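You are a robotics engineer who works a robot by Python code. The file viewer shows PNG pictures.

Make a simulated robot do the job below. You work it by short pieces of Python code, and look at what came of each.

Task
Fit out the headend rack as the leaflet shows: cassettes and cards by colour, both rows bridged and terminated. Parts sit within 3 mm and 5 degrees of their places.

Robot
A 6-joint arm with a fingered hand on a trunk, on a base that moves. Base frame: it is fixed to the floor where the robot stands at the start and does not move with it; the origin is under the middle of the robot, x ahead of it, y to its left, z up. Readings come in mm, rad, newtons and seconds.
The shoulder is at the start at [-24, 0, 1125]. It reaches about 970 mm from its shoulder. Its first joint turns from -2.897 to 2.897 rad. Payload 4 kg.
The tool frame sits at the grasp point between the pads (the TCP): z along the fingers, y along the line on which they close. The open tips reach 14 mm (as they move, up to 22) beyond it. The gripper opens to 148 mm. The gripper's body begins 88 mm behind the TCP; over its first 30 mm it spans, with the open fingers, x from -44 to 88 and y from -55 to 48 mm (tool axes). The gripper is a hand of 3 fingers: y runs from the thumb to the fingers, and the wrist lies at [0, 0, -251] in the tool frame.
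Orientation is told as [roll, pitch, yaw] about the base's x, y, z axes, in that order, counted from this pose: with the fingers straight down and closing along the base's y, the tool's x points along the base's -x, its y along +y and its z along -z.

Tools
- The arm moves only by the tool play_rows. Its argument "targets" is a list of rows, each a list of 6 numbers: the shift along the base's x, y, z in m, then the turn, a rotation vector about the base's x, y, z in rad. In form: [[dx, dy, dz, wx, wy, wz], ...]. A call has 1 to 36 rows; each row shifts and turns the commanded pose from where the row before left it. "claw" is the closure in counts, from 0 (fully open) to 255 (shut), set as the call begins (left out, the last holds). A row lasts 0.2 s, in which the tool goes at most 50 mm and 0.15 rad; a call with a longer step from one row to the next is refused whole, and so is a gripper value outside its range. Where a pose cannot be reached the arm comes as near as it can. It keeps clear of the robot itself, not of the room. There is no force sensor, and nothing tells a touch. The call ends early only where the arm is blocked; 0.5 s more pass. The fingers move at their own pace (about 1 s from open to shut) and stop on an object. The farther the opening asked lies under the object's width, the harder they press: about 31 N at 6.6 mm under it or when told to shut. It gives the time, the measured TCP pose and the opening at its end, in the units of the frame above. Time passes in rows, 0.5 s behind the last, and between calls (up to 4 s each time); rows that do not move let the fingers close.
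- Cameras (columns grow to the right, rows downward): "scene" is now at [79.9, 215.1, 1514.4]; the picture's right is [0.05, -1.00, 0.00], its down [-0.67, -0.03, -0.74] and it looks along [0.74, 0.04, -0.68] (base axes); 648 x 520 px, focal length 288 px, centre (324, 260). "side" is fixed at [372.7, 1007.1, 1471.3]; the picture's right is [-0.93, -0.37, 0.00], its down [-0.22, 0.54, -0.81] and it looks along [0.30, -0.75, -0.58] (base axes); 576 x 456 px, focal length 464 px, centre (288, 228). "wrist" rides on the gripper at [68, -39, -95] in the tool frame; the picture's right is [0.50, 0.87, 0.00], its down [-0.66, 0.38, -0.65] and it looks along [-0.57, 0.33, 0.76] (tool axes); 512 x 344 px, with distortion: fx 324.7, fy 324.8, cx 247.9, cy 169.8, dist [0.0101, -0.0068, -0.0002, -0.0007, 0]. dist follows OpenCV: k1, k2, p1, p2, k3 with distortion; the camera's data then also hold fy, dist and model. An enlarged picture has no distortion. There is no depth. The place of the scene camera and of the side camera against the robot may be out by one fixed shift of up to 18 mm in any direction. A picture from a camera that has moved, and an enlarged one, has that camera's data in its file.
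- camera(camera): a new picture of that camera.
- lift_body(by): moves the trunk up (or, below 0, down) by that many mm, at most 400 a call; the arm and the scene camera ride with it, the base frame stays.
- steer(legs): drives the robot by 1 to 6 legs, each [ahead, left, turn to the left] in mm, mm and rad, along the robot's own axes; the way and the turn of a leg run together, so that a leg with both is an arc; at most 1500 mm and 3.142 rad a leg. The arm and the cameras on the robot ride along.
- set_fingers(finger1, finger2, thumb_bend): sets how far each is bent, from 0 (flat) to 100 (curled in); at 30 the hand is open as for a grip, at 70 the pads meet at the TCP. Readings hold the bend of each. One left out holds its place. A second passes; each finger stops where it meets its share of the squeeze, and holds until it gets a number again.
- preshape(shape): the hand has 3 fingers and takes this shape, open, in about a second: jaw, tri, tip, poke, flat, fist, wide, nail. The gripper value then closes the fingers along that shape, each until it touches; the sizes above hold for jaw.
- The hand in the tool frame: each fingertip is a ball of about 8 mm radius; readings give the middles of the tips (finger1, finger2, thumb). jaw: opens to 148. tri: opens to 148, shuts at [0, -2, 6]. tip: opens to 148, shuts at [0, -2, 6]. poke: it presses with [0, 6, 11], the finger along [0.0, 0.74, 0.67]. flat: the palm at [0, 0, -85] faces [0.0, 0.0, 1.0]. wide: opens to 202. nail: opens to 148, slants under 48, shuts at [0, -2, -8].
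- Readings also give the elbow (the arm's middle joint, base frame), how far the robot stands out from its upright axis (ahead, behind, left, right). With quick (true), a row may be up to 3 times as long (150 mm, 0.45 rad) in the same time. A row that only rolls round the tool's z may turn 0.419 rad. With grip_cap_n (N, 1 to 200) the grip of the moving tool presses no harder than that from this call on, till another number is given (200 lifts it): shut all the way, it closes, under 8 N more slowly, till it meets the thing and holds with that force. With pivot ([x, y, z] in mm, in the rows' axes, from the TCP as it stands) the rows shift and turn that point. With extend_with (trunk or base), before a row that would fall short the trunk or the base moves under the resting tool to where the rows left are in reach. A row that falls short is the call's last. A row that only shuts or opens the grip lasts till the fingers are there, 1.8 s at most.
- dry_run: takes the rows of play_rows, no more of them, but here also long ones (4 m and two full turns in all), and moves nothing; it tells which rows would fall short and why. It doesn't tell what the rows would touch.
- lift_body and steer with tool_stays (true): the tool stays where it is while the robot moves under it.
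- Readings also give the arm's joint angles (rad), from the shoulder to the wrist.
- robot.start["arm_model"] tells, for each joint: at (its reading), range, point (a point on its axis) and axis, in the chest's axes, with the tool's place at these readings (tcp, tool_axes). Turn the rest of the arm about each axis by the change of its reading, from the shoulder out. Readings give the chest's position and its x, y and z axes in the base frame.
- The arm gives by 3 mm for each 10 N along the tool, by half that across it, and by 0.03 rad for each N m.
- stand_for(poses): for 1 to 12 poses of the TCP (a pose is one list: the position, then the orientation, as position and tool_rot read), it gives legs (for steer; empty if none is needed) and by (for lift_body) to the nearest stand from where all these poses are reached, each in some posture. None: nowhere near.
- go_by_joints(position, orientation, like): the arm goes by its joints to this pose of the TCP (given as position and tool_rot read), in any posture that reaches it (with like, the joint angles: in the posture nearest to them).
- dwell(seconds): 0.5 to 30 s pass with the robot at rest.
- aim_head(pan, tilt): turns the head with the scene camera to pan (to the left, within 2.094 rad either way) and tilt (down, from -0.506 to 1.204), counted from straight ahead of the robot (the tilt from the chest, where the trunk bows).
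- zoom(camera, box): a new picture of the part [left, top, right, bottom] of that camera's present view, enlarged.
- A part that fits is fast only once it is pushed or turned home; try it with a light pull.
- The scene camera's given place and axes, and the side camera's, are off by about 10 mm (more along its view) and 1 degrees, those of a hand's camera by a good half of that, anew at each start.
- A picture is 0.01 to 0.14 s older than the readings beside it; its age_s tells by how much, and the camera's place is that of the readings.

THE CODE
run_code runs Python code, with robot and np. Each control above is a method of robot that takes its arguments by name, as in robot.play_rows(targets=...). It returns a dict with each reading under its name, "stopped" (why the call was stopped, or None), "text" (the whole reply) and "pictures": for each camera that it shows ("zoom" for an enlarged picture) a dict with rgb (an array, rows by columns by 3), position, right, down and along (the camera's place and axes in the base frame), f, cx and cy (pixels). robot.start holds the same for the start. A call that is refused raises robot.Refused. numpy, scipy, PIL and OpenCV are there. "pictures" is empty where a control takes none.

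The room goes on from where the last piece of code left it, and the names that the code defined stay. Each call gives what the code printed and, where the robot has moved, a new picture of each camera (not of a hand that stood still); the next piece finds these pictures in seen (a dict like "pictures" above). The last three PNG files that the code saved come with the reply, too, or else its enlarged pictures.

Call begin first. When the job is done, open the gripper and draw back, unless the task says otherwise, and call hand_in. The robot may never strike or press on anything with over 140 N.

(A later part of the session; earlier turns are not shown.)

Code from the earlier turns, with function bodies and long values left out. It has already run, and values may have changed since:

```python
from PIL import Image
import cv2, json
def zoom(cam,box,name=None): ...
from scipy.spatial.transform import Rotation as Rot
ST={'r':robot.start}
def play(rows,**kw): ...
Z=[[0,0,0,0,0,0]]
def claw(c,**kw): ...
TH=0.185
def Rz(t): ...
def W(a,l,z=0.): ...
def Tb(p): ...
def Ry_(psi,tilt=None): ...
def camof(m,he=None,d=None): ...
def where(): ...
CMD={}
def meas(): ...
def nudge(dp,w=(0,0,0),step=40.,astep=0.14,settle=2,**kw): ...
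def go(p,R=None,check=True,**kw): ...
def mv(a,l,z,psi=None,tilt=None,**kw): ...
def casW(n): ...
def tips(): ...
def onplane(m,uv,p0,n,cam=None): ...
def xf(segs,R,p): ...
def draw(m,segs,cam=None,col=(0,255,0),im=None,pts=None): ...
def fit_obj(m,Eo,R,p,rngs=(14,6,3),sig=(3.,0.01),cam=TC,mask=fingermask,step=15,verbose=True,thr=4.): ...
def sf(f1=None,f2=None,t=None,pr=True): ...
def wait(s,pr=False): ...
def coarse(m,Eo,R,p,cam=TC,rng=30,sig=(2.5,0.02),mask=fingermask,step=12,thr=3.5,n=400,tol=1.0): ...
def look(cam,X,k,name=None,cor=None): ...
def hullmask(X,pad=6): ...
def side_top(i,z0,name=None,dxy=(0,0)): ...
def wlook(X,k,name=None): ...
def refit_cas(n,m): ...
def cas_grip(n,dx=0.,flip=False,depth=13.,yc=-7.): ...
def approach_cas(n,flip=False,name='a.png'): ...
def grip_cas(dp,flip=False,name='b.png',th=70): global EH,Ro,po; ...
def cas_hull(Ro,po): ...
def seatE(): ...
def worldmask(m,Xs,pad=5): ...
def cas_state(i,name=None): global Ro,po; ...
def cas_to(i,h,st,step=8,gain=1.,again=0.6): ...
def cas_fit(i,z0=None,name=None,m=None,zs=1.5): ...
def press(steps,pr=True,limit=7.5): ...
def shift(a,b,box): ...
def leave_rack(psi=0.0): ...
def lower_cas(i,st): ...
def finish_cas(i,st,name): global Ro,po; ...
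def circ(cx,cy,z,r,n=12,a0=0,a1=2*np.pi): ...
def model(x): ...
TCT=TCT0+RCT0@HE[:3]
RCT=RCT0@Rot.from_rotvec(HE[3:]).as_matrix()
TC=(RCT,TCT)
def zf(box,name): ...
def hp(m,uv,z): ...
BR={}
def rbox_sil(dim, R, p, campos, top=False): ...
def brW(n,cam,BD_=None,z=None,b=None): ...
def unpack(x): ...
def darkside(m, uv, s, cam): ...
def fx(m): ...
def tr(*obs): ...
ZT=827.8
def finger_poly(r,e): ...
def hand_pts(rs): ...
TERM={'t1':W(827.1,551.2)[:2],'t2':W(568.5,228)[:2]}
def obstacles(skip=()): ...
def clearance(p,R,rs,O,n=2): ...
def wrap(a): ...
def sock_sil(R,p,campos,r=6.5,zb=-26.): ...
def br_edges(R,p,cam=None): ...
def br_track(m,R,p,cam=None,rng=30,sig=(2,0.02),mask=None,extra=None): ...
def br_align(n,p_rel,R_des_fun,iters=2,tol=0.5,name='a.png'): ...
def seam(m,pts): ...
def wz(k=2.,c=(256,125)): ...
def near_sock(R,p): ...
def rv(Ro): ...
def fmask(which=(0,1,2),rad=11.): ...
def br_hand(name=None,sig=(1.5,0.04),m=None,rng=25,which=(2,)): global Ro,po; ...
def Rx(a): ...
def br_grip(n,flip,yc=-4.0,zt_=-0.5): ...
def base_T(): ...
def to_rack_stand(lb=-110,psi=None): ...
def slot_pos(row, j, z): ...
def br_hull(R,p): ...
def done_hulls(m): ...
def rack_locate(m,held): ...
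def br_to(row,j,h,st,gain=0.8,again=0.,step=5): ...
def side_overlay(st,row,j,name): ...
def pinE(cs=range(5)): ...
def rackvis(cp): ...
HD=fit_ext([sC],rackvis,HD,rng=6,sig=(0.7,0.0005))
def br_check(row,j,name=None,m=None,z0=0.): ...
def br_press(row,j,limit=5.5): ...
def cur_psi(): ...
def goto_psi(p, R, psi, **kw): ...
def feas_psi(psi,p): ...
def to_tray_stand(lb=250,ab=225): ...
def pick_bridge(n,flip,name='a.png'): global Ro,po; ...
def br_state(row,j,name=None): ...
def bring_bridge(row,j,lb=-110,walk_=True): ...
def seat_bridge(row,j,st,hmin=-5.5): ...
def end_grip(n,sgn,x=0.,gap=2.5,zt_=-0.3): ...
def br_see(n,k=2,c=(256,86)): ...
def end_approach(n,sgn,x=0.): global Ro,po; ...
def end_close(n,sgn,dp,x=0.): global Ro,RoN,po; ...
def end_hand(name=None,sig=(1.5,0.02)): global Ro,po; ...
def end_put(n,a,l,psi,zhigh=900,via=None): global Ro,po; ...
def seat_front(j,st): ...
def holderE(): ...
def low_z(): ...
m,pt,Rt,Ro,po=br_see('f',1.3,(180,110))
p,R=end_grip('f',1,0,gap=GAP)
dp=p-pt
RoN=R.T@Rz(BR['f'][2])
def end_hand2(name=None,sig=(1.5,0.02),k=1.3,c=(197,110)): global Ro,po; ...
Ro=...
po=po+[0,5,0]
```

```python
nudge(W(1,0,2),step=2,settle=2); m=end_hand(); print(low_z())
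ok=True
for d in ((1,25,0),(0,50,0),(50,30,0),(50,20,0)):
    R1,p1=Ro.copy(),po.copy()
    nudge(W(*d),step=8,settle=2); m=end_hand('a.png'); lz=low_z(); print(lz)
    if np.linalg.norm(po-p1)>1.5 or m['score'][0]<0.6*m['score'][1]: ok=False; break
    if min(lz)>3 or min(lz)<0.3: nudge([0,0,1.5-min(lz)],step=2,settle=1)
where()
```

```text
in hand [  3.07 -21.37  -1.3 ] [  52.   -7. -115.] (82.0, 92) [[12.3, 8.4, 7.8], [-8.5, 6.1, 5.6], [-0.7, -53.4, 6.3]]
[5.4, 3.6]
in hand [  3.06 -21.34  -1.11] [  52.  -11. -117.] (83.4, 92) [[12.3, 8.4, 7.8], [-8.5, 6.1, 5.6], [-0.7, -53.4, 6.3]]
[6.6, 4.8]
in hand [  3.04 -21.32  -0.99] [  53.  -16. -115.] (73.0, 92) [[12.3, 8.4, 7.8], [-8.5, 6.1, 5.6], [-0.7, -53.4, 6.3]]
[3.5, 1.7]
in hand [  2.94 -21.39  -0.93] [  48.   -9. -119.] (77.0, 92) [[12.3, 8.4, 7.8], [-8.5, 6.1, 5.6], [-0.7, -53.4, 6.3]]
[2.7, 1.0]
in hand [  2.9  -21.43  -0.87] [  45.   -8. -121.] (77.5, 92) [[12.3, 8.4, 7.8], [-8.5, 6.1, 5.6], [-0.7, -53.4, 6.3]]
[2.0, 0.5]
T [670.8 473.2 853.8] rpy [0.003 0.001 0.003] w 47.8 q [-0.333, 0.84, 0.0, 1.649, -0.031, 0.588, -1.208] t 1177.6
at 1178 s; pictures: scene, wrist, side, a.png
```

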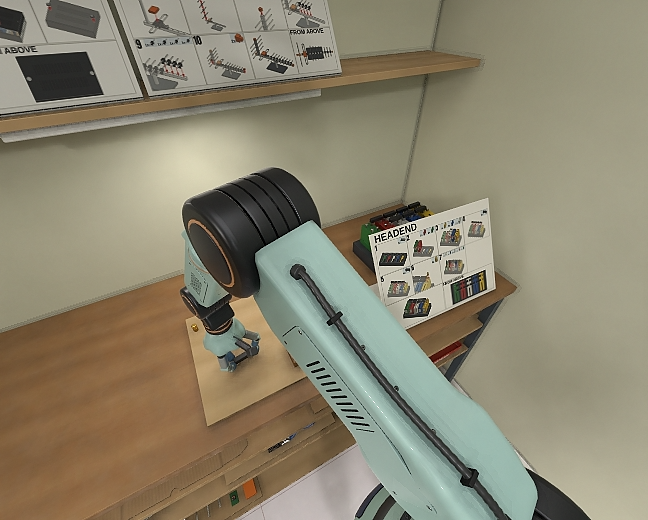

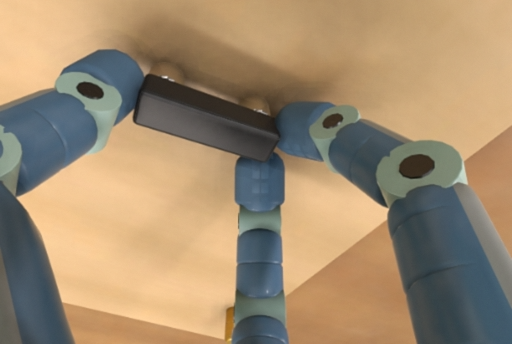

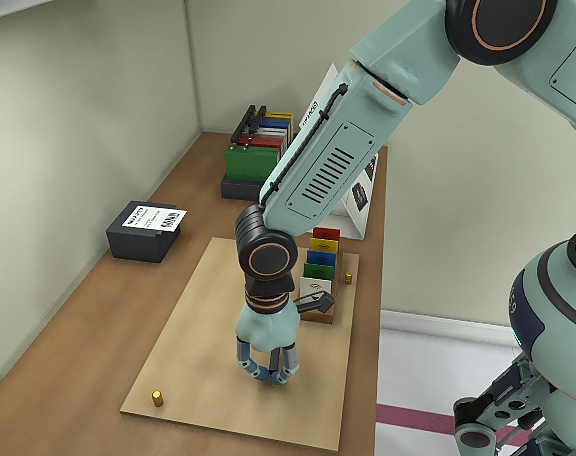

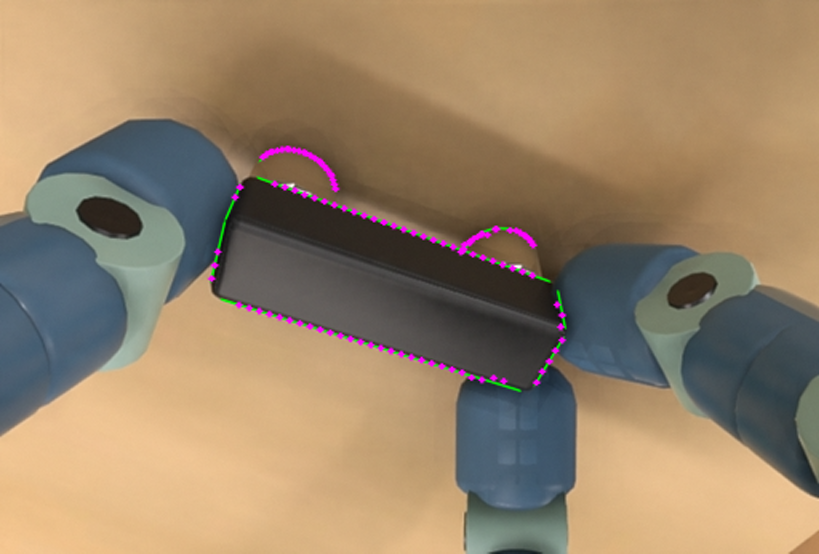

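```python
nudge([0,0,-np.mean(low_z())-0.8],step=3,settle=3); end_hand(); print(low_z())
pt,Rt=meas(); R=CMD['R']
sf(65,65,43); sf(t=40); wait(0.5); nudge([0,0,28],step=7,settle=3)
Rw=Rt@Ro; pw=pt+Rt@po; BR['f']=np.r_[pw[:2],np.arctan2(Rw[1,0],Rw[0,0])]
m,pt,Rt,R1,p1=br_see('f',1.5,(200,110)); Image.fromarray(draw(m,xf(br_edges(R1,p1),R1,p1),TC)).save('b.png')
print(Tb(np.r_[BR['f'][:2],0]),BR['f'][2]-TH)
```

```text
in hand [  2.49 -21.7   -1.02] [  35.   11. -120.] (71.0, 90) [[11.7, 7.9, 6.9], [-8.5, 6.1, 5.6], [-0.7, -53.4, 6.3]]
[1.0, -0.1]
sf 65 65 43 [[15.5, 7.5, 6.9], [-14.6, 7.4, 5.3], [-0.3, -59.1, 5.7]] [65.0, 66.0, 44.0] 54.1
sf None None 40 [[14.3, 8.7, 5.8], [-14.6, 9.4, 6.2], [-0.3, -65.2, 6.8]] [65.0, 65.0, 42.0] 60.6
f moved [ 0.15  -2.082 -0.007] z 853.4 (58.2, 59)
[668.943 450.701   0.   ] 1.6864250979803002
at 1184 s; pictures: scene, wrist, side, b.png
```

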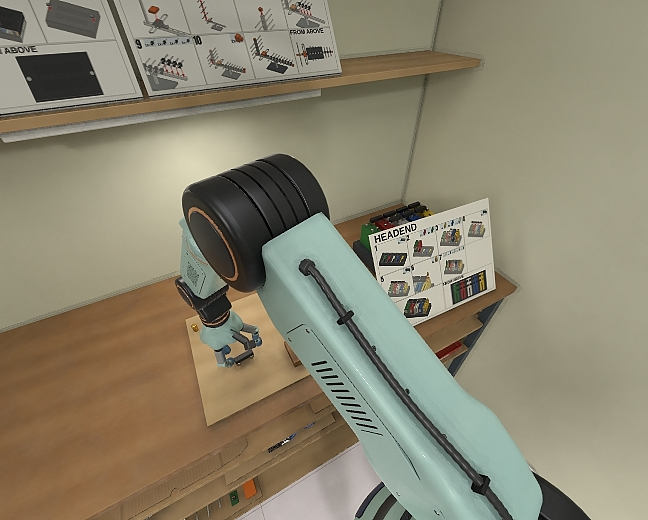

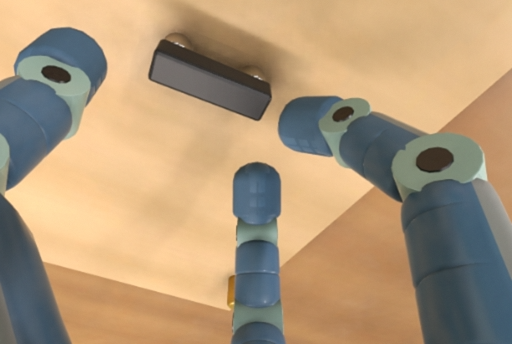

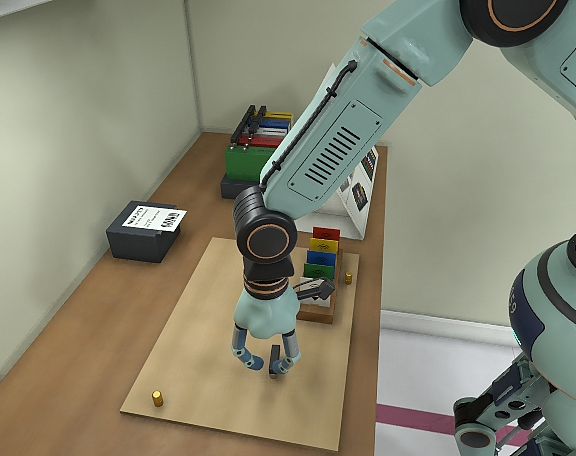

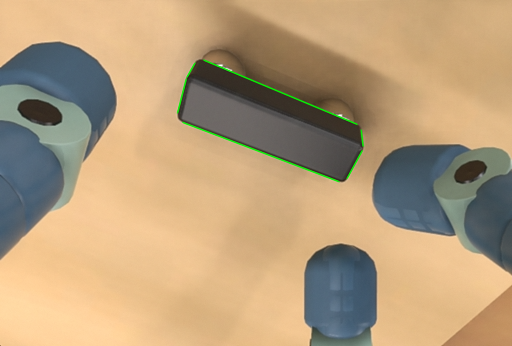

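```python
p=Tb(CMD['p']); mv(p[0],p[1],950,step=20)
pick_bridge('f',1,'c.png')
st=bring_bridge(1,0,lb=-100)
where()
```

```text
clear [(76.7, 'holder'), (84.3, 'card_white')]
f moved [0.045 1.13  0.001] z 853.2 (62.8, 68)
f moved [-0.451 -0.918 -0.   ] z 853.1 (62.8, 67)
in hand [-0.87 -2.97  0.27] [ 43. -15.   9.] (73.3, 92) [[25.2, 14.1, 6.0], [-23.4, 13.8, 5.9], [0.5, -28.0, 5.2]]
sf 64.5 64.5 67.5 [[16.7, 9.8, 7.1], [-17.3, 9.3, 7.2], [0.1, -16.9, 6.8]] [63.0, 63.0, 67.0] 16.2
in hand [-0.43 -2.63 -0.26] [ 64.   8. -13.] (65.0, 73) [[16.1, 9.5, 6.1], [-17.3, 9.3, 7.2], [0.1, -16.9, 6.8]]
in hand [-0.44 -2.67 -0.24] [ 58.   8. -11.] (66.2, 73) [[16.1, 9.5, 6.1], [-17.3, 9.3, 7.2], [0.1, -16.9, 6.8]]
base [240.567 -95.888] 0.201 t 1210.9
in hand [-0.61 -2.39  0.19] [60.  5. -9.] (63.9, 73) [[16.1, 9.5, 6.1], [-17.3, 9.3, 7.2], [0.1, -16.9, 6.8]]
  hand [-0.03  0.17 -0.04] [10.  4.  3.] (43.7, 52) sockets [ 0.37 -1.31 14.9 ] [ 0.38 -1.31 14.94] rot [-1. -4.  0.] give [ 0.3 -1.3 -0.1] (132.4, 151)
  hand [ 0.11 -0.01 -0.46] [11.  2.  5.] (42.0, 52) sockets [-0.03  0.89  8.28] [-0.02  0.89  8.15] rot [4. 4. 0.] give [ 0.3 -0.2  0.1] (129.7, 152)
  hand [ 0.15 -0.08 -0.59] [7. 1. 6.] (41.0, 52) sockets [0.79 0.34 4.61] [0.82 0.34 4.48] rot [4. 4. 1.] give [ 1.1 -0.2 -0.3] (133.7, 158)
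  hand [ 0.14 -0.07 -0.57] [6. 1. 6.] (42.1, 52) sockets [ 0.26 -0.53  4.58] [ 0.28 -0.53  4.44] rot [4. 3. 1.] give [ 1.  -0.9 -0.8] (132.2, 156)
T [ 860.2 -111.2  980.1] rpy [ 0.057 -0.005 -1.545] w 15.9 q [0.033, 0.757, 0.0, 1.349, 0.002, 0.913, -0.047] t 1221.4
at 1221 s; pictures: scene, wrist, side, c.png, a.png, b.png
```

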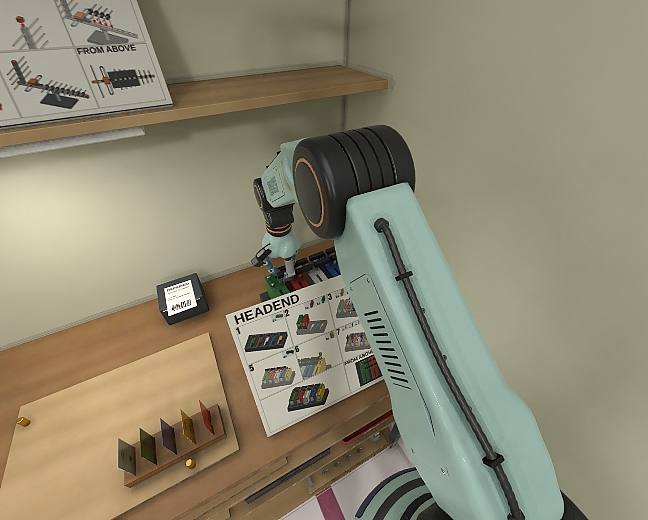

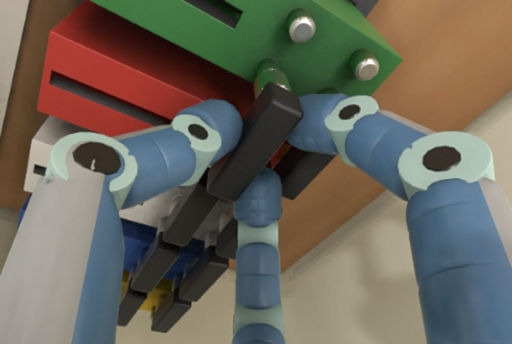

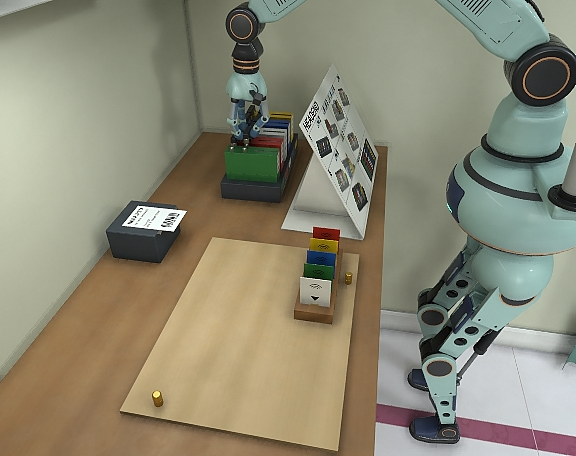

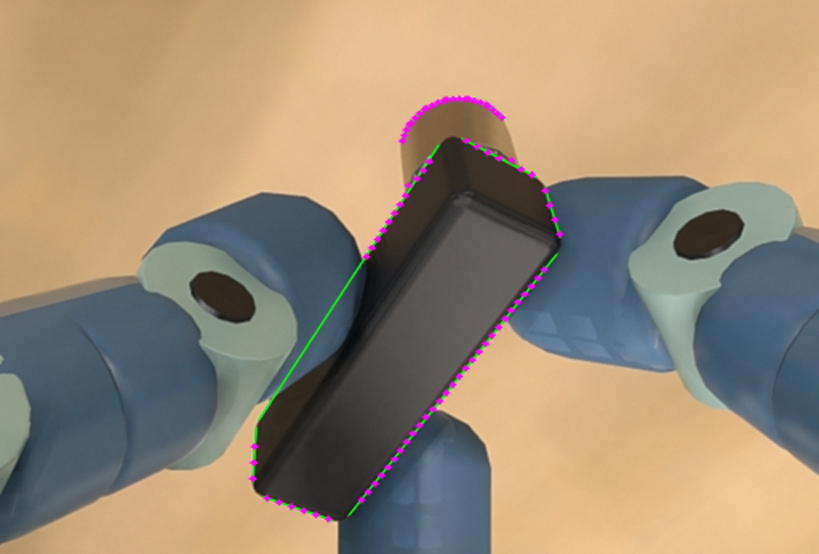

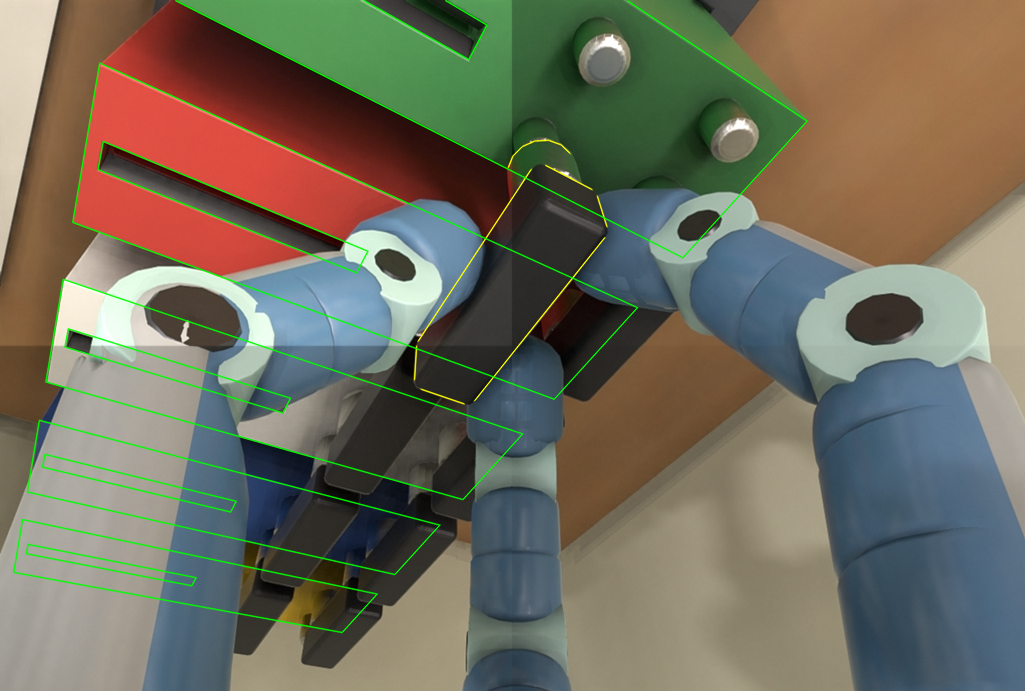

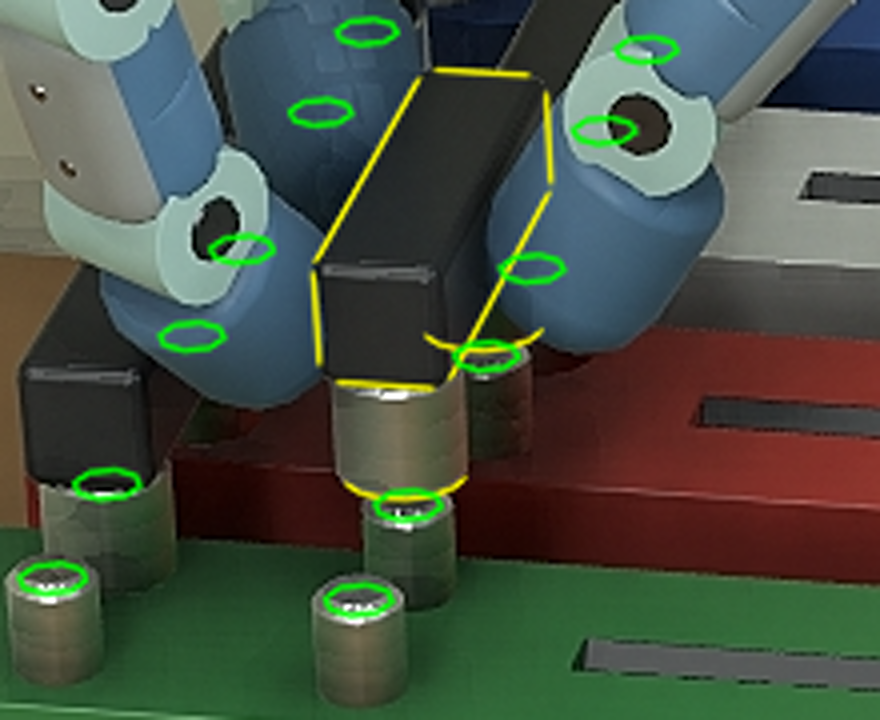

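```python
seat_front(0,st)
z=zoom('scene',[270,330,378,417],'a.png')
```

```text
hand [ 0.13 -0.04 -0.56] [9. 3. 5.] (41.1, 50) sockets [ 0.33 -0.45 -0.74] [ 0.36 -0.45 -0.89] rot [4. 4. 1.] give [ 1.2 -1.1 -1.1] (133.6, 158)
  hand [ 0.23 -0.12 -0.72] [15.  3.  4.] (42.1, 52) sockets [ 0.28 -0.39 -4.07] [ 0.34 -0.39 -4.22] rot [4. 3. 1.] give [ 1.3 -1.1 -1. ] (137.6, 159)
bridge 1 0 [-0.11 -0.23  0.46] [ -7. -20.  -3.] (50.5, 56)
cmd z 984.4 tcp 984.4 give 0.1 tips z [5.7 6.3 6.1] xy [ 1.1 -1.8]
cmd z 981.4 tcp 982.9 give 1.6 tips z [5.7 5.4 6.1] xy [ 0.9 -0.7]
cmd z 978.4 tcp 982.9 give 4.6 tips z [6.  6.3 6.1] xy [ 1.2 -0.8]
cmd z 976.4 tcp 983.0 give 6.6 tips z [5.6 6.2 6.1] xy [ 1.8 -1. ]
shift px [ 0.3  -0.07]
bridge 1 0 [-0.37  0.1   0.85] [ -8. -26.  -3.] (50.9, 60)
at 1243 s; pictures: scene, wrist, side, b.png, c.png, a.png
```

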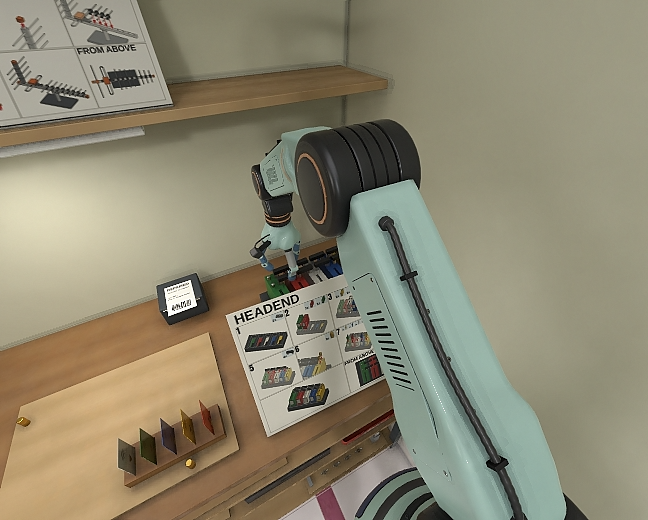

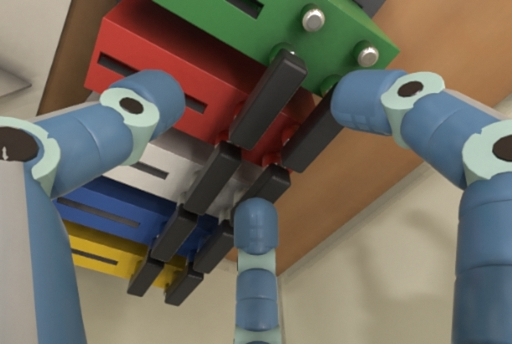

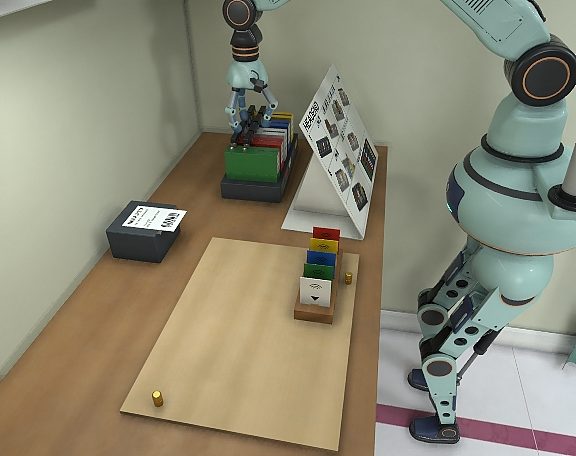

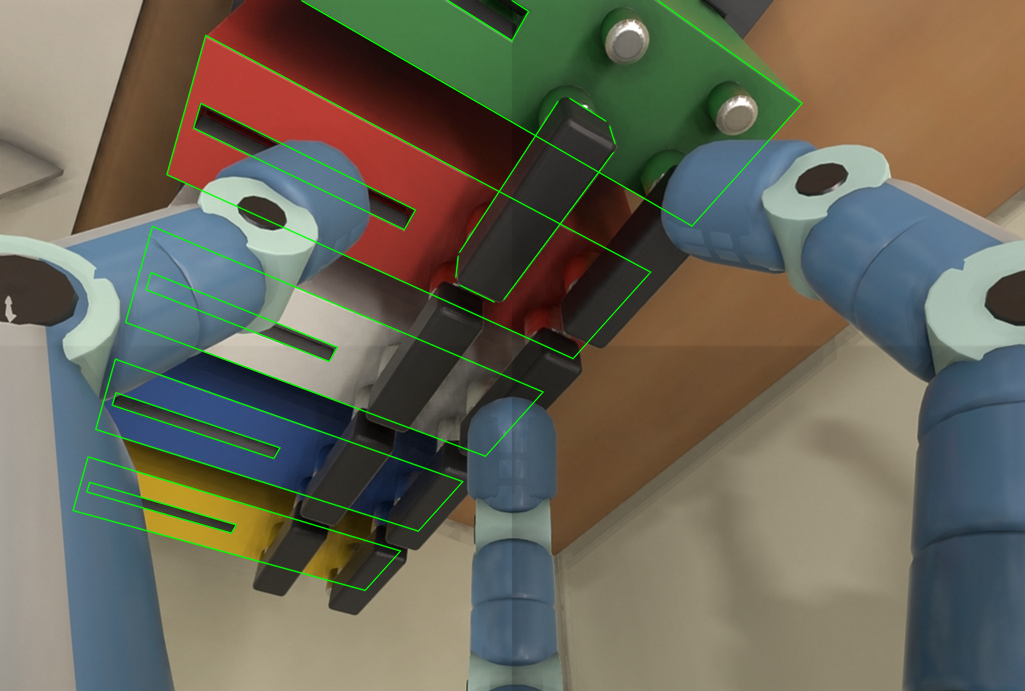

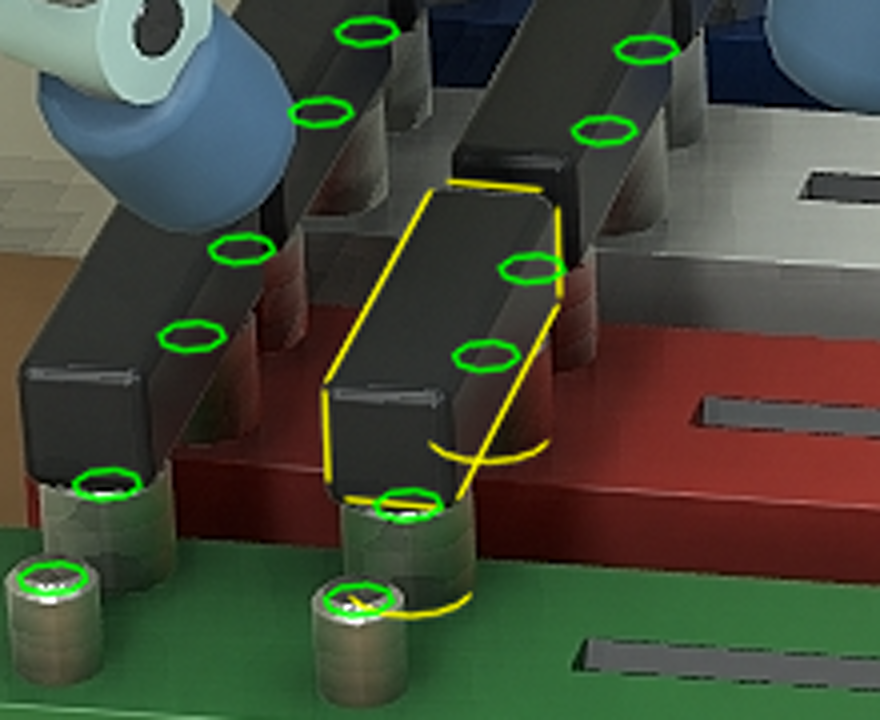

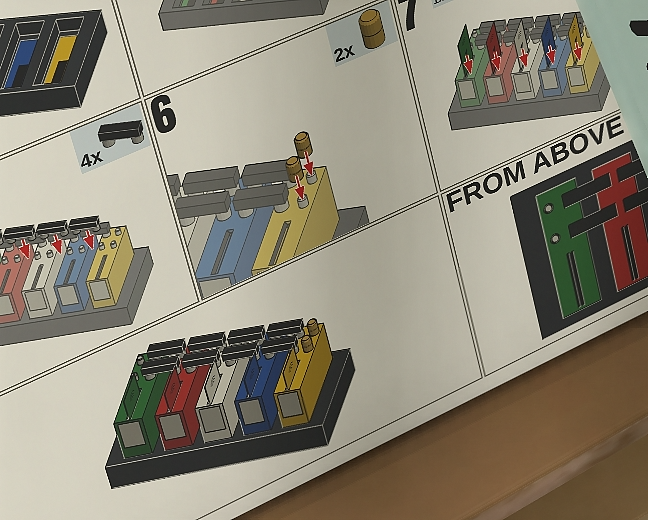

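```python
to_tray_stand(lb=420,ab=235)
claw(190); play(Z*2,grip_cap_n=6)
t=TERM['t1']; R=Ry_(0.035)
goto_psi(np.r_[t,960],R,0.035); go(np.r_[t,850+28],R,step=20,settle=4)
m=wlook(np.r_[t,840],4,'a.png'); s=look('side',np.r_[t,842],6,'b.png',cor=HD)
print(tips()); where()
```

```text
base [241.347 415.495] 0.197 t 1252.4
r1 26.5 r2 26.9 rt 27.1 z [6.3 6.3 6.8] w 38.7
T [826.9 549.8 879.9] rpy [ 0.002 -0.001  0.033] w 38.7 q [-0.213, 0.923, 0.0, 1.356, -0.014, 0.796, -1.368] t 1260.8
at 1261 s; pictures: scene, wrist, side, a.png, b.png
```

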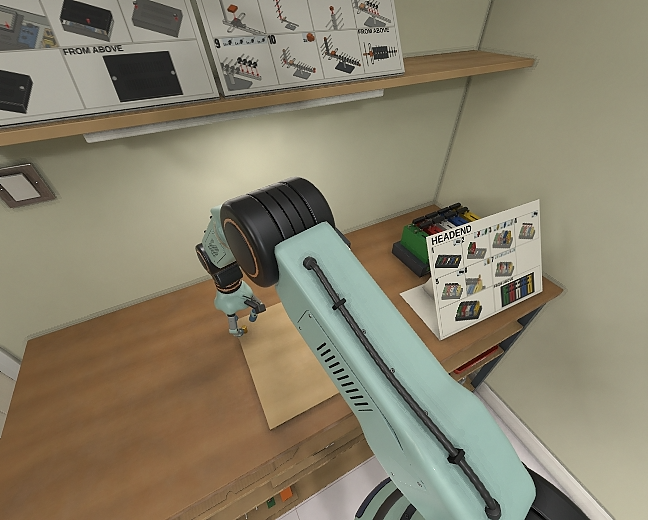

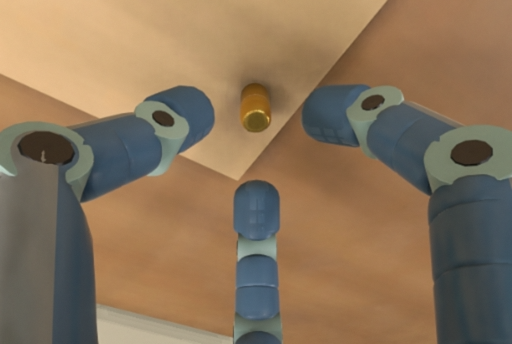

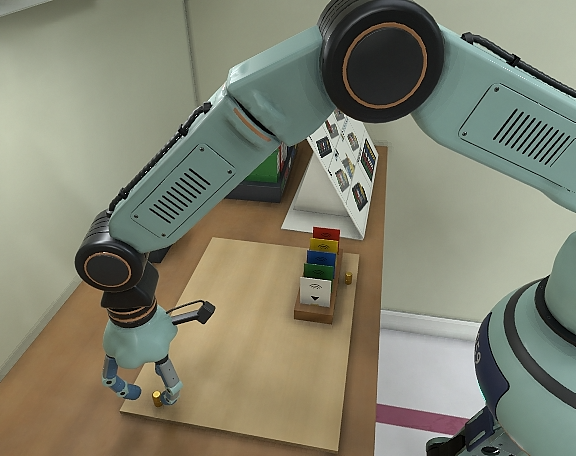

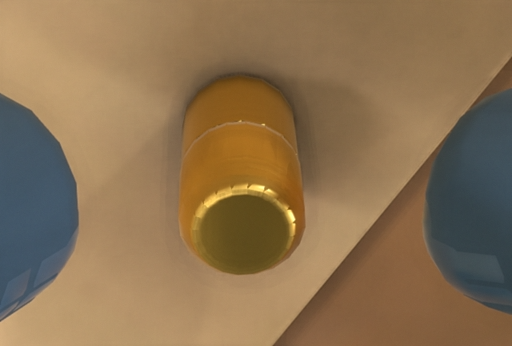

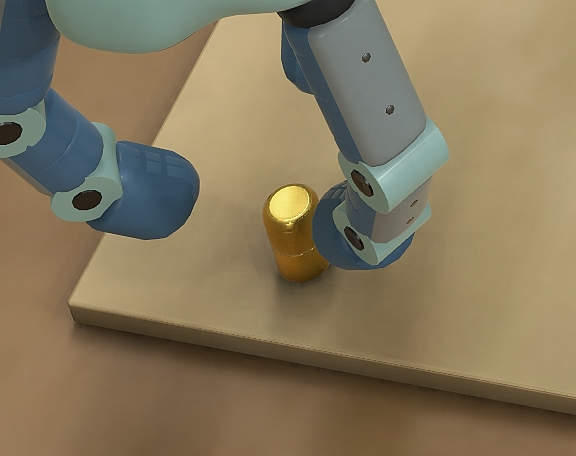

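```python
TD=dict(r=6.5,H=22.,c=1.8,rt=4.8)
def tm_sil(R,p,cam,D=None,top=True):
    D=TD if D is None else D
    c=R.T@(cam[1]-p); az=np.arctan2(c[1],c[0]); dh=np.hypot(c[0],c[1]); r,H,cr=D['r'],D['H'],D['c']
    ta=np.arccos(r/dh); P_=lambda rr,a,z: np.array([rr*np.cos(a),rr*np.sin(a),z])
    E=[]
    for s in (-1,1):
        zz=np.linspace(-H+0.3,-cr,3)
        E+=[(P_(r,az+s*ta,zz[i]),P_(r,az+s*ta,zz[i+1])) for i in range(2)]
    E+=circ(0,0,-H,r,8,az-1.35,az+1.35)
    el=np.arctan2(c[2],dh); pts=[]
    for a in np.linspace(-1.3,1.3,8):   # far side of the rounded top
        k=np.arctan2(np.cos(el)*np.cos(a),np.sin(el))
        pts.append(P_(r-cr+cr*np.cos(k)+0.05,az+np.pi+a,-cr+cr*np.sin(k)))
    E+=[(pts[i],pts[i+1]) for i in range(7)]
    return E
def tm_track(m,R,p,cam=None,rng=25,sig=(2,0.02),mask=None,D=None):
    cam=TC if cam is None else cam; mask=(lambda m,q: np.zeros(len(q),bool)) if mask is None else mask
    for k in range(2):
        R,p=coarse(m,tm_sil(R,p,cam,D),R,p,cam,rng if k==0 else 10,sig if k==0 else (np.array(sig[0])/3,np.array(sig[1])/3),mask,step=5,tol=1.3,n=300 if k==0 else 100,thr=2.5)
    return fit_obj(m,tm_sil(R,p,cam,D),R,p,rngs=(3,2.5),sig=sig,cam=cam,mask=mask,verbose=False,step=5,thr=2.5)
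cam=camof(m)
for r_,H_ in ((6.25,22),(6.5,21),(6.5,22),(6.5,23),(6.75,22),(7,22),(7,23),(7,24)):
    D=dict(TD,r=r_,H=H_)
    R1,p1=tm_track(m,np.eye(3),np.r_[TERM['t1'],ZT-0.7+H_],cam,sig=([2,2,0.5],0.001),D=D)
    print(r_,H_,(p1-np.r_[TERM['t1'],ZT+H_]).round(2),m['score'],[e[2] for e in m['eres']])
R1,p1=tm_track(m,np.eye(3),np.r_[TERM['t1'],ZT-0.7+22],cam,sig=([2,2,0.5],0.001))
Image.fromarray(cv2.resize(draw(m,xf(tm_sil(R1,p1,cam),R1,p1),cam,pts=m['pts']),None,fx=2,fy=2,interpolation=cv2.INTER_CUBIC)).save('a.png')
cs=camof(s,HD); Image.fromarray(cv2.resize(draw(s,xf(tm_sil(R1,p1,cs),R1,p1),cs)[130:330,200:400],None,fx=4,fy=4,interpolation=cv2.INTER_CUBIC)).save('b.png')
```

```text
6.25 22 [1.8  0.26 0.21] (30.3, 79) [0.51, -0.36, -0.13, -1.05, -0.38, 0.65, 1.5, -0.94, 1.11, 0.95, 0.33, 0.53, 1.87, 1.18, -0.31, -0.42, -0.33]
6.5 21 [ 1.43 -0.69 -1.09] (31.2, 82) [-0.0, -1.01, 1.59, -1.15, -0.1, -0.5, -0.47, 0.18, 0.98, 0.19, 0.09, -0.91, -0.85, 0.56, 0.23]
6.5 22 [ 1.35 -0.73  1.58] (36.4, 86) [0.33, -0.57, -0.57, 1.51, -0.62, -0.6, 0.34, 0.8, -0.96, -0.76, 0.76, 0.75, 0.47, 0.11, -0.6, -0.19, 0.23]
6.5 23 [ 1.07 -1.12  1.29] (46.0, 86) [-0.03, -0.92, 2.22, 0.68, -1.07, -0.57, -0.38, 0.06, 0.21, 0.94, -0.48, 1.07, 1.6, 0.1, 0.19, -0.02, -0.47, 0.06, 0.55]
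6.75 22 [ 1.65 -0.71  0.92] (55.8, 86) [0.56, -0.32, 0.53, 2.08, -0.27, 0.86, 1.56, -1.48, -1.04, 0.15, -0.59, -0.34, 0.48, -1.0, -0.13, -0.09, -0.18, 0.33, 0.65]
7 22 [ 2.99  0.6  -2.19] (56.1, 86) [0.96, 0.05, -0.51, 0.96, -0.21, 1.29, 2.23, -0.75, 0.3, 0.54, -0.34, 1.48, -0.1, -1.23, -0.13, -0.03, -0.01, 0.49, 0.71]
7 23 [ 2.08 -0.28 -1.43] (55.0, 86) [2.3, 1.28, -0.78, 0.23, 0.25, -0.1, -0.03, 0.16, 0.47, 0.65, -0.48, -0.74, -0.18, -0.92, 0.27, 0.45, 0.18, 0.43, 0.18]
7 24 [ 2.8   0.29 -2.34] (39.0, 90) [0.48, -0.39, -1.49, 0.09, -0.8, -0.19, -0.12, -0.07, -0.53, 0.09, 0.25, 0.12, -2.16, -0.3, -2.08]
at 1261 s; pictures: a.png, b.png
```

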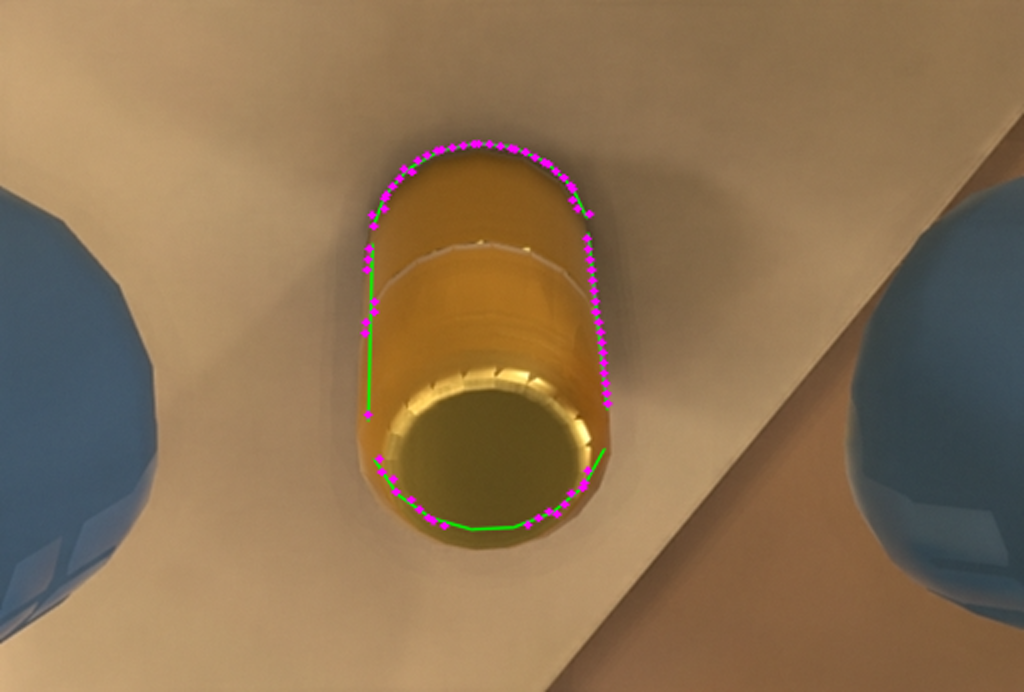

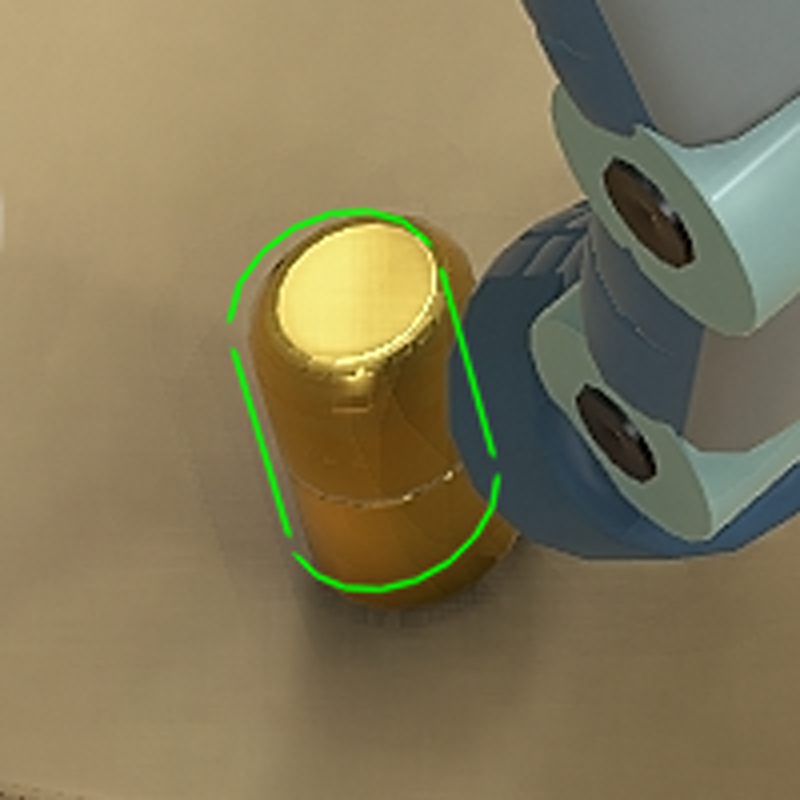

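```python
cam=camof(m)
pb=onplane(m,(481/2,143/2),np.array([0,0,ZT-0.7]),np.array([0,0,1.]),cam)
u=(pb-cam[1])*[1,1,0];u/=np.linalg.norm(u)
for r_ in (6.5,7):
    c0=pb+u*r_
    pt_=onplane(m,(487.5/2,459.5/2),c0,u,cam); ps=onplane(m,(483/2,243/2),pb,u,cam)
    print(r_,c0[:2]-TERM['t1'],'H',pt_[2]-c0[2],'seam',ps[2]-c0[2],'w',np.linalg.norm(onplane(m,(358/2,440/2),c0,u,cam)-onplane(m,(610/2,440/2),c0,u,cam)),np.linalg.norm(onplane(m,(370/2,235/2),c0,u,cam)-onplane(m,(591/2,235/2),c0,u,cam)),np.linalg.norm(onplane(m,(398/2,460/2),c0,u,cam)-onplane(m,(577/2,460/2),c0,u,cam)))
_tm=tm_sil
def tm_sil(R,p,cam,D=None):
    D=TD if D is None else D
    return _tm(R,p,cam,D)+circ(0,0,0,D['rt'],12)
for r_,H_,c_ in ((7,22,2),(7,23,2),(7,24,2),(7,24,2.4),(6.9,23,2)):
    D=dict(r=r_,H=H_,c=c_,rt=4.95)
    R1,p1=tm_track(m,np.eye(3),np.r_[c0[:2],ZT-0.7+H_],cam,sig=([2,2,0.5],0.001),D=D)
    print(r_,H_,(p1-np.r_[TERM['t1'],ZT+H_]).round(2),m['score'],[e[2] for e in m['eres']])
```

```text
6.5 [ 1.11  -0.606] H 24.188459366418556 seam 12.264141135084628 w 13.733272476244982 13.55596827478771 9.647604759466523
7 [ 1.457 -0.246] H 23.407312810387793 seam 12.264141135084628 w 13.823447630339345 13.644979217386378 9.710952679441991
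7 22 [ 2.1  -0.26 -0.28] (73.8, 134) [1.97, 1.26, -1.43, 0.14, -1.82, -0.41, 0.04, 0.5, 0.28, 0.23, 1.04, 0.5, -0.25, -1.08, 0.09, 0.23, 0.03, 0.32, 0.18, 0.68, 1.32, 0.16, 0.09, 1.21, -0.14, 0.16, -0.1, -1.75, -2.47, -1.22, -0.41]
7 23 [ 1.93 -0.37 -0.97] (74.9, 134) [0.24, 1.94, -1.03, 0.49, -0.04, -0.24, 0.1, 0.41, 0.81, 1.05, -1.07, -0.48, 0.04, -0.99, 0.08, 0.11, -0.31, -0.05, -0.35, 0.71, 0.78, 0.58, 1.68, 0.62, -0.56, -0.04, -0.28, -1.23, -2.36, -1.0, -0.18]
7 24 [ 2.83  0.47 -3.75] (76.6, 134) [1.34, 0.41, -0.62, 0.97, 1.04, 0.07, -0.05, -0.16, 0.05, 0.28, -0.7, -0.51, 0.03, -1.16, -0.06, 0.03, -0.05, 0.39, 0.57, 0.44, 0.64, 0.05, 0.47, 1.82, 0.14, 0.95, 0.69, -0.95, -1.61, -0.85, -0.38]
7 24 [ 2.61  0.27 -3.08] (77.9, 134) [1.7, 0.81, -0.69, 0.89, 0.77, 0.0, -0.08, -0.05, 0.21, 0.45, -0.58, -0.5, 0.37, -0.83, 0.16, 0.24, 0.06, 0.45, 0.53, -0.53, -0.07, -0.48, 2.37, 1.12, -0.32, 1.67, 0.12, -2.06, -1.08, -0.95, -0.94]
6.9 23 [ 1.5  -0.83  0.07] (78.6, 134) [2.24, 1.37, -0.87, 0.74, 0.3, -0.1, -0.03, 0.22, 0.55, 0.79, -0.3, -0.4, 0.18, -0.87, 0.19, 0.23, -0.11, 0.17, -0.02, 0.11, 0.23, 0.05, 2.22, 0.4, -0.7, -0.12, -0.35, -1.83, -2.56, -1.57, -0.76]
at 1261 s; pictures: none, as the robot has not moved
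```

```python
TD.update(r=6.8,H=23.8,c=2.,rt=4.8); ZTM=ZT+23.8
def tm_img(name,m,Ro,po,extra=None):
    im=draw(m,xf(tm_sil(Ro,po,TC),Ro,po),TC,pts=m.get('pts'))
    Image.fromarray(cv2.resize(im,None,fx=1.7,fy=1.7,interpolation=cv2.INTER_CUBIC)).save(name)
def tm_zoom(po,k=3.5):
    X=po+[0,0,11]; v=RCT.T@(X-TCT); return wz(k,(247.9+324.7*v[0]/v[2],169.8+324.7*v[1]/v[2]))
def tm_see(n,name=None):
    pt,Rt=meas(); R1,p1=Rt.T,Rt.T@(np.r_[TERM[n],ZTM-0.6]-pt); m=tm_zoom(p1)
    R1,p1=tm_track(m,R1,p1,sig=([2,2,0.15],0.001),mask=fmask((0,1,2),9.5),rng=30)
    pw=pt+Rt@p1; print(n,'moved',(pw[:2]-TERM[n]).round(2),'z',pw[2].round(1),'in tool',p1.round(2),m['score']); TERM[n]=pw[:2]
    if name: tm_img(name,m,R1,p1)
    return m,pt,Rt,R1,p1
m,pt,Rt,R1,p1=tm_see('t1')
nudge(Rt@(p1*[0.8,0.8,1]-[0,0,12]),step=6,settle=3); m,pt,Rt,R1,p1=tm_see('t1')
sf(63.5,63.5,63.5)
nudge(Rt@(p1*[0.7,0.7,1]-[0,0,1.5]),step=4,settle=3); m,pt,Rt,R1,p1=tm_see('t1','a.png')
s=look('side',np.r_[TERM['t1'],845],6,'b.png',cor=HD); where()
```

```text
t1 moved [ 1.28 -0.7 ] z 851.3 in tool [-0.47  0.16 27.32] (66.9, 115)
t1 moved [ 0.57 -0.13] z 850.9 in tool [-1.23 -0.96 12.25] (80.5, 132)
sf 63.5 63.5 63.5 [[17.8, 11.2, 5.7], [-17.5, 10.7, 6.0], [-0.1, -20.6, 5.4]] [63.0, 63.0, 63.0] 21.9
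t1 moved [-1.76 -0.65] z 851.5 in tool [ 0.11 -1.52 -0.6 ] (82.8, 140)
T [826.5 550.7 850.5] rpy [ 0.002 -0.001  0.033] w 21.3 q [-0.215, 0.972, 0.0, 1.342, -0.016, 0.759, -1.367] t 1265.3
at 1265 s; pictures: scene, wrist, side, a.png, b.png
```

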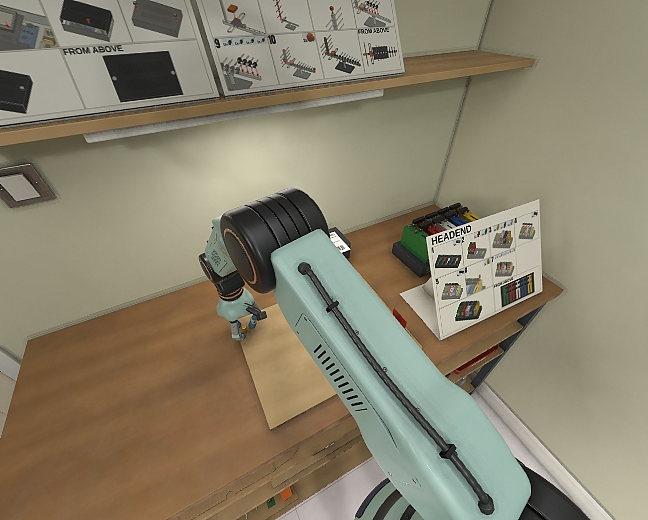

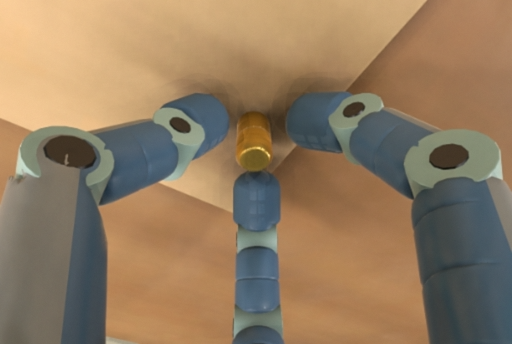

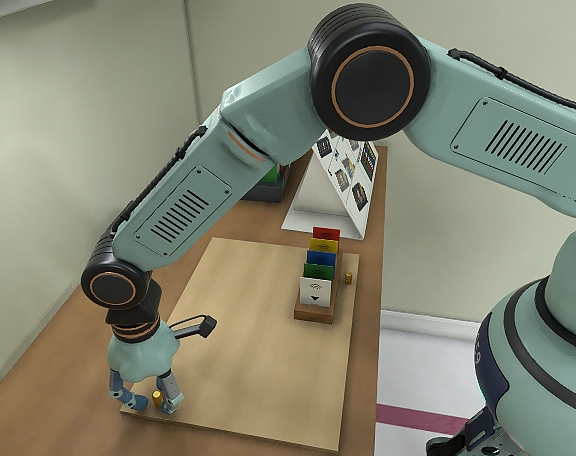

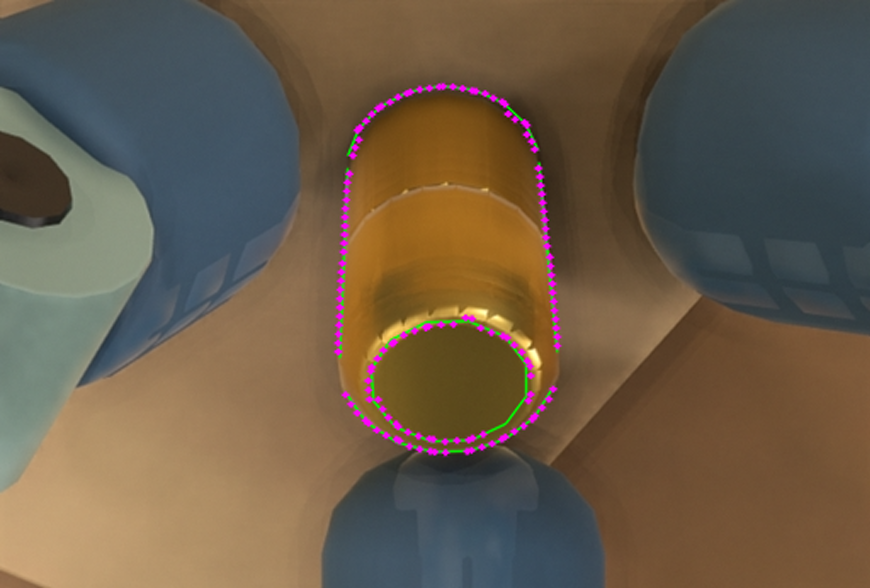

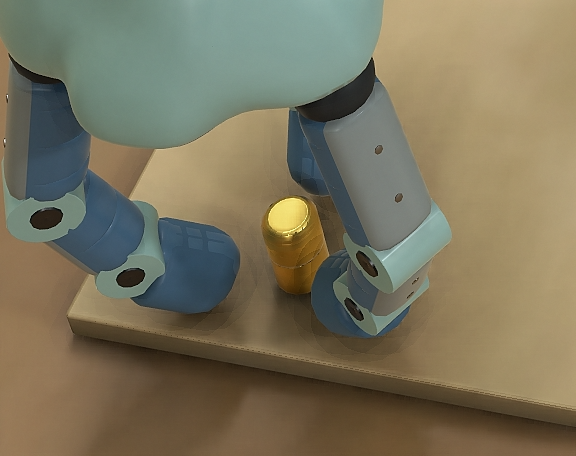

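```python
for k in range(3):
    e=p1-[0,0,1.0]
    if np.abs(e[:2]).max()<0.6 and abs(e[2])<0.9: break
    nudge(Rt@e*0.75,step=3,settle=3); m,pt,Rt,R1,p1=tm_see('t1','a.png')
def tm_hand(name=None,sig=(1.0,0.04),m=None):
    global Ro,po
    m=tm_zoom(po) if m is None else m
    Ro,po=tm_track(m,Ro,po,sig=(sig[0],[sig[1],sig[1],1e-4]),mask=fmask((0,1,2),7.5),rng=25)
    print('in hand',po.round(2),'axis',(-Ro[:,2]*1000).round(0)[:2],'bottom',(po+Ro@[0,0,-TD['H']]).round(2),m['score'],tips())
    if name: tm_img(name,m,Ro,po)
    return m
Ro,po=R1,p1
sf(65.5,65.5,65.5); sf(67,67,67); tm_hand(sig=(1,0.01))
sf(70,70,70); wait(0.6); tm_hand('b.png',sig=(1,0.02))
nudge([0,0,4],step=2,settle=3); tm_hand('c.png')
```

```text
t1 moved [ 0.99 -0.47] z 851.6 in tool [ 0.57 -0.56  1.05] (77.2, 138)
sf 65.5 65.5 65.5 [[15.5, 8.9, 6.0], [-15.1, 9.3, 5.8], [0.0, -16.6, 6.7]] [65.0, 65.0, 65.0] 15.0
sf 67 67 67 [[11.9, 7.2, 5.5], [-12.0, 6.5, 6.0], [-0.6, -14.3, 5.8]] [67.0, 67.0, 67.0] 9.2
in hand [-0.7   0.46  2.97] axis [-1. 10.] bottom [-0.73  0.7  26.76] (46.4, 113) r1 13.9 r2 13.6 rt 14.3 z [5.5 6.  5.8] w 9.2
sf 70 70 70 [[11.5, 7.2, 7.3], [-11.5, 8.4, 7.0], [-0.1, -12.1, 8.2]] [66.0, 66.0, 69.0] 7.7
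in hand [-1.01  1.28  3.93] axis [14.  8.] bottom [-0.67  1.46 27.72] (42.2, 94) r1 13.6 r2 14.2 rt 12.1 z [7.3 7.  8.2] w 7.7
in hand [-0.9   1.62  4.53] axis [6. 1.] bottom [-0.75  1.64 28.33] (49.1, 93) r1 13.6 r2 14.2 rt 12.1 z [7.3 7.  8.2] w 7.9
at 1272 s; pictures: scene, wrist, side, a.png, b.png, c.png
```

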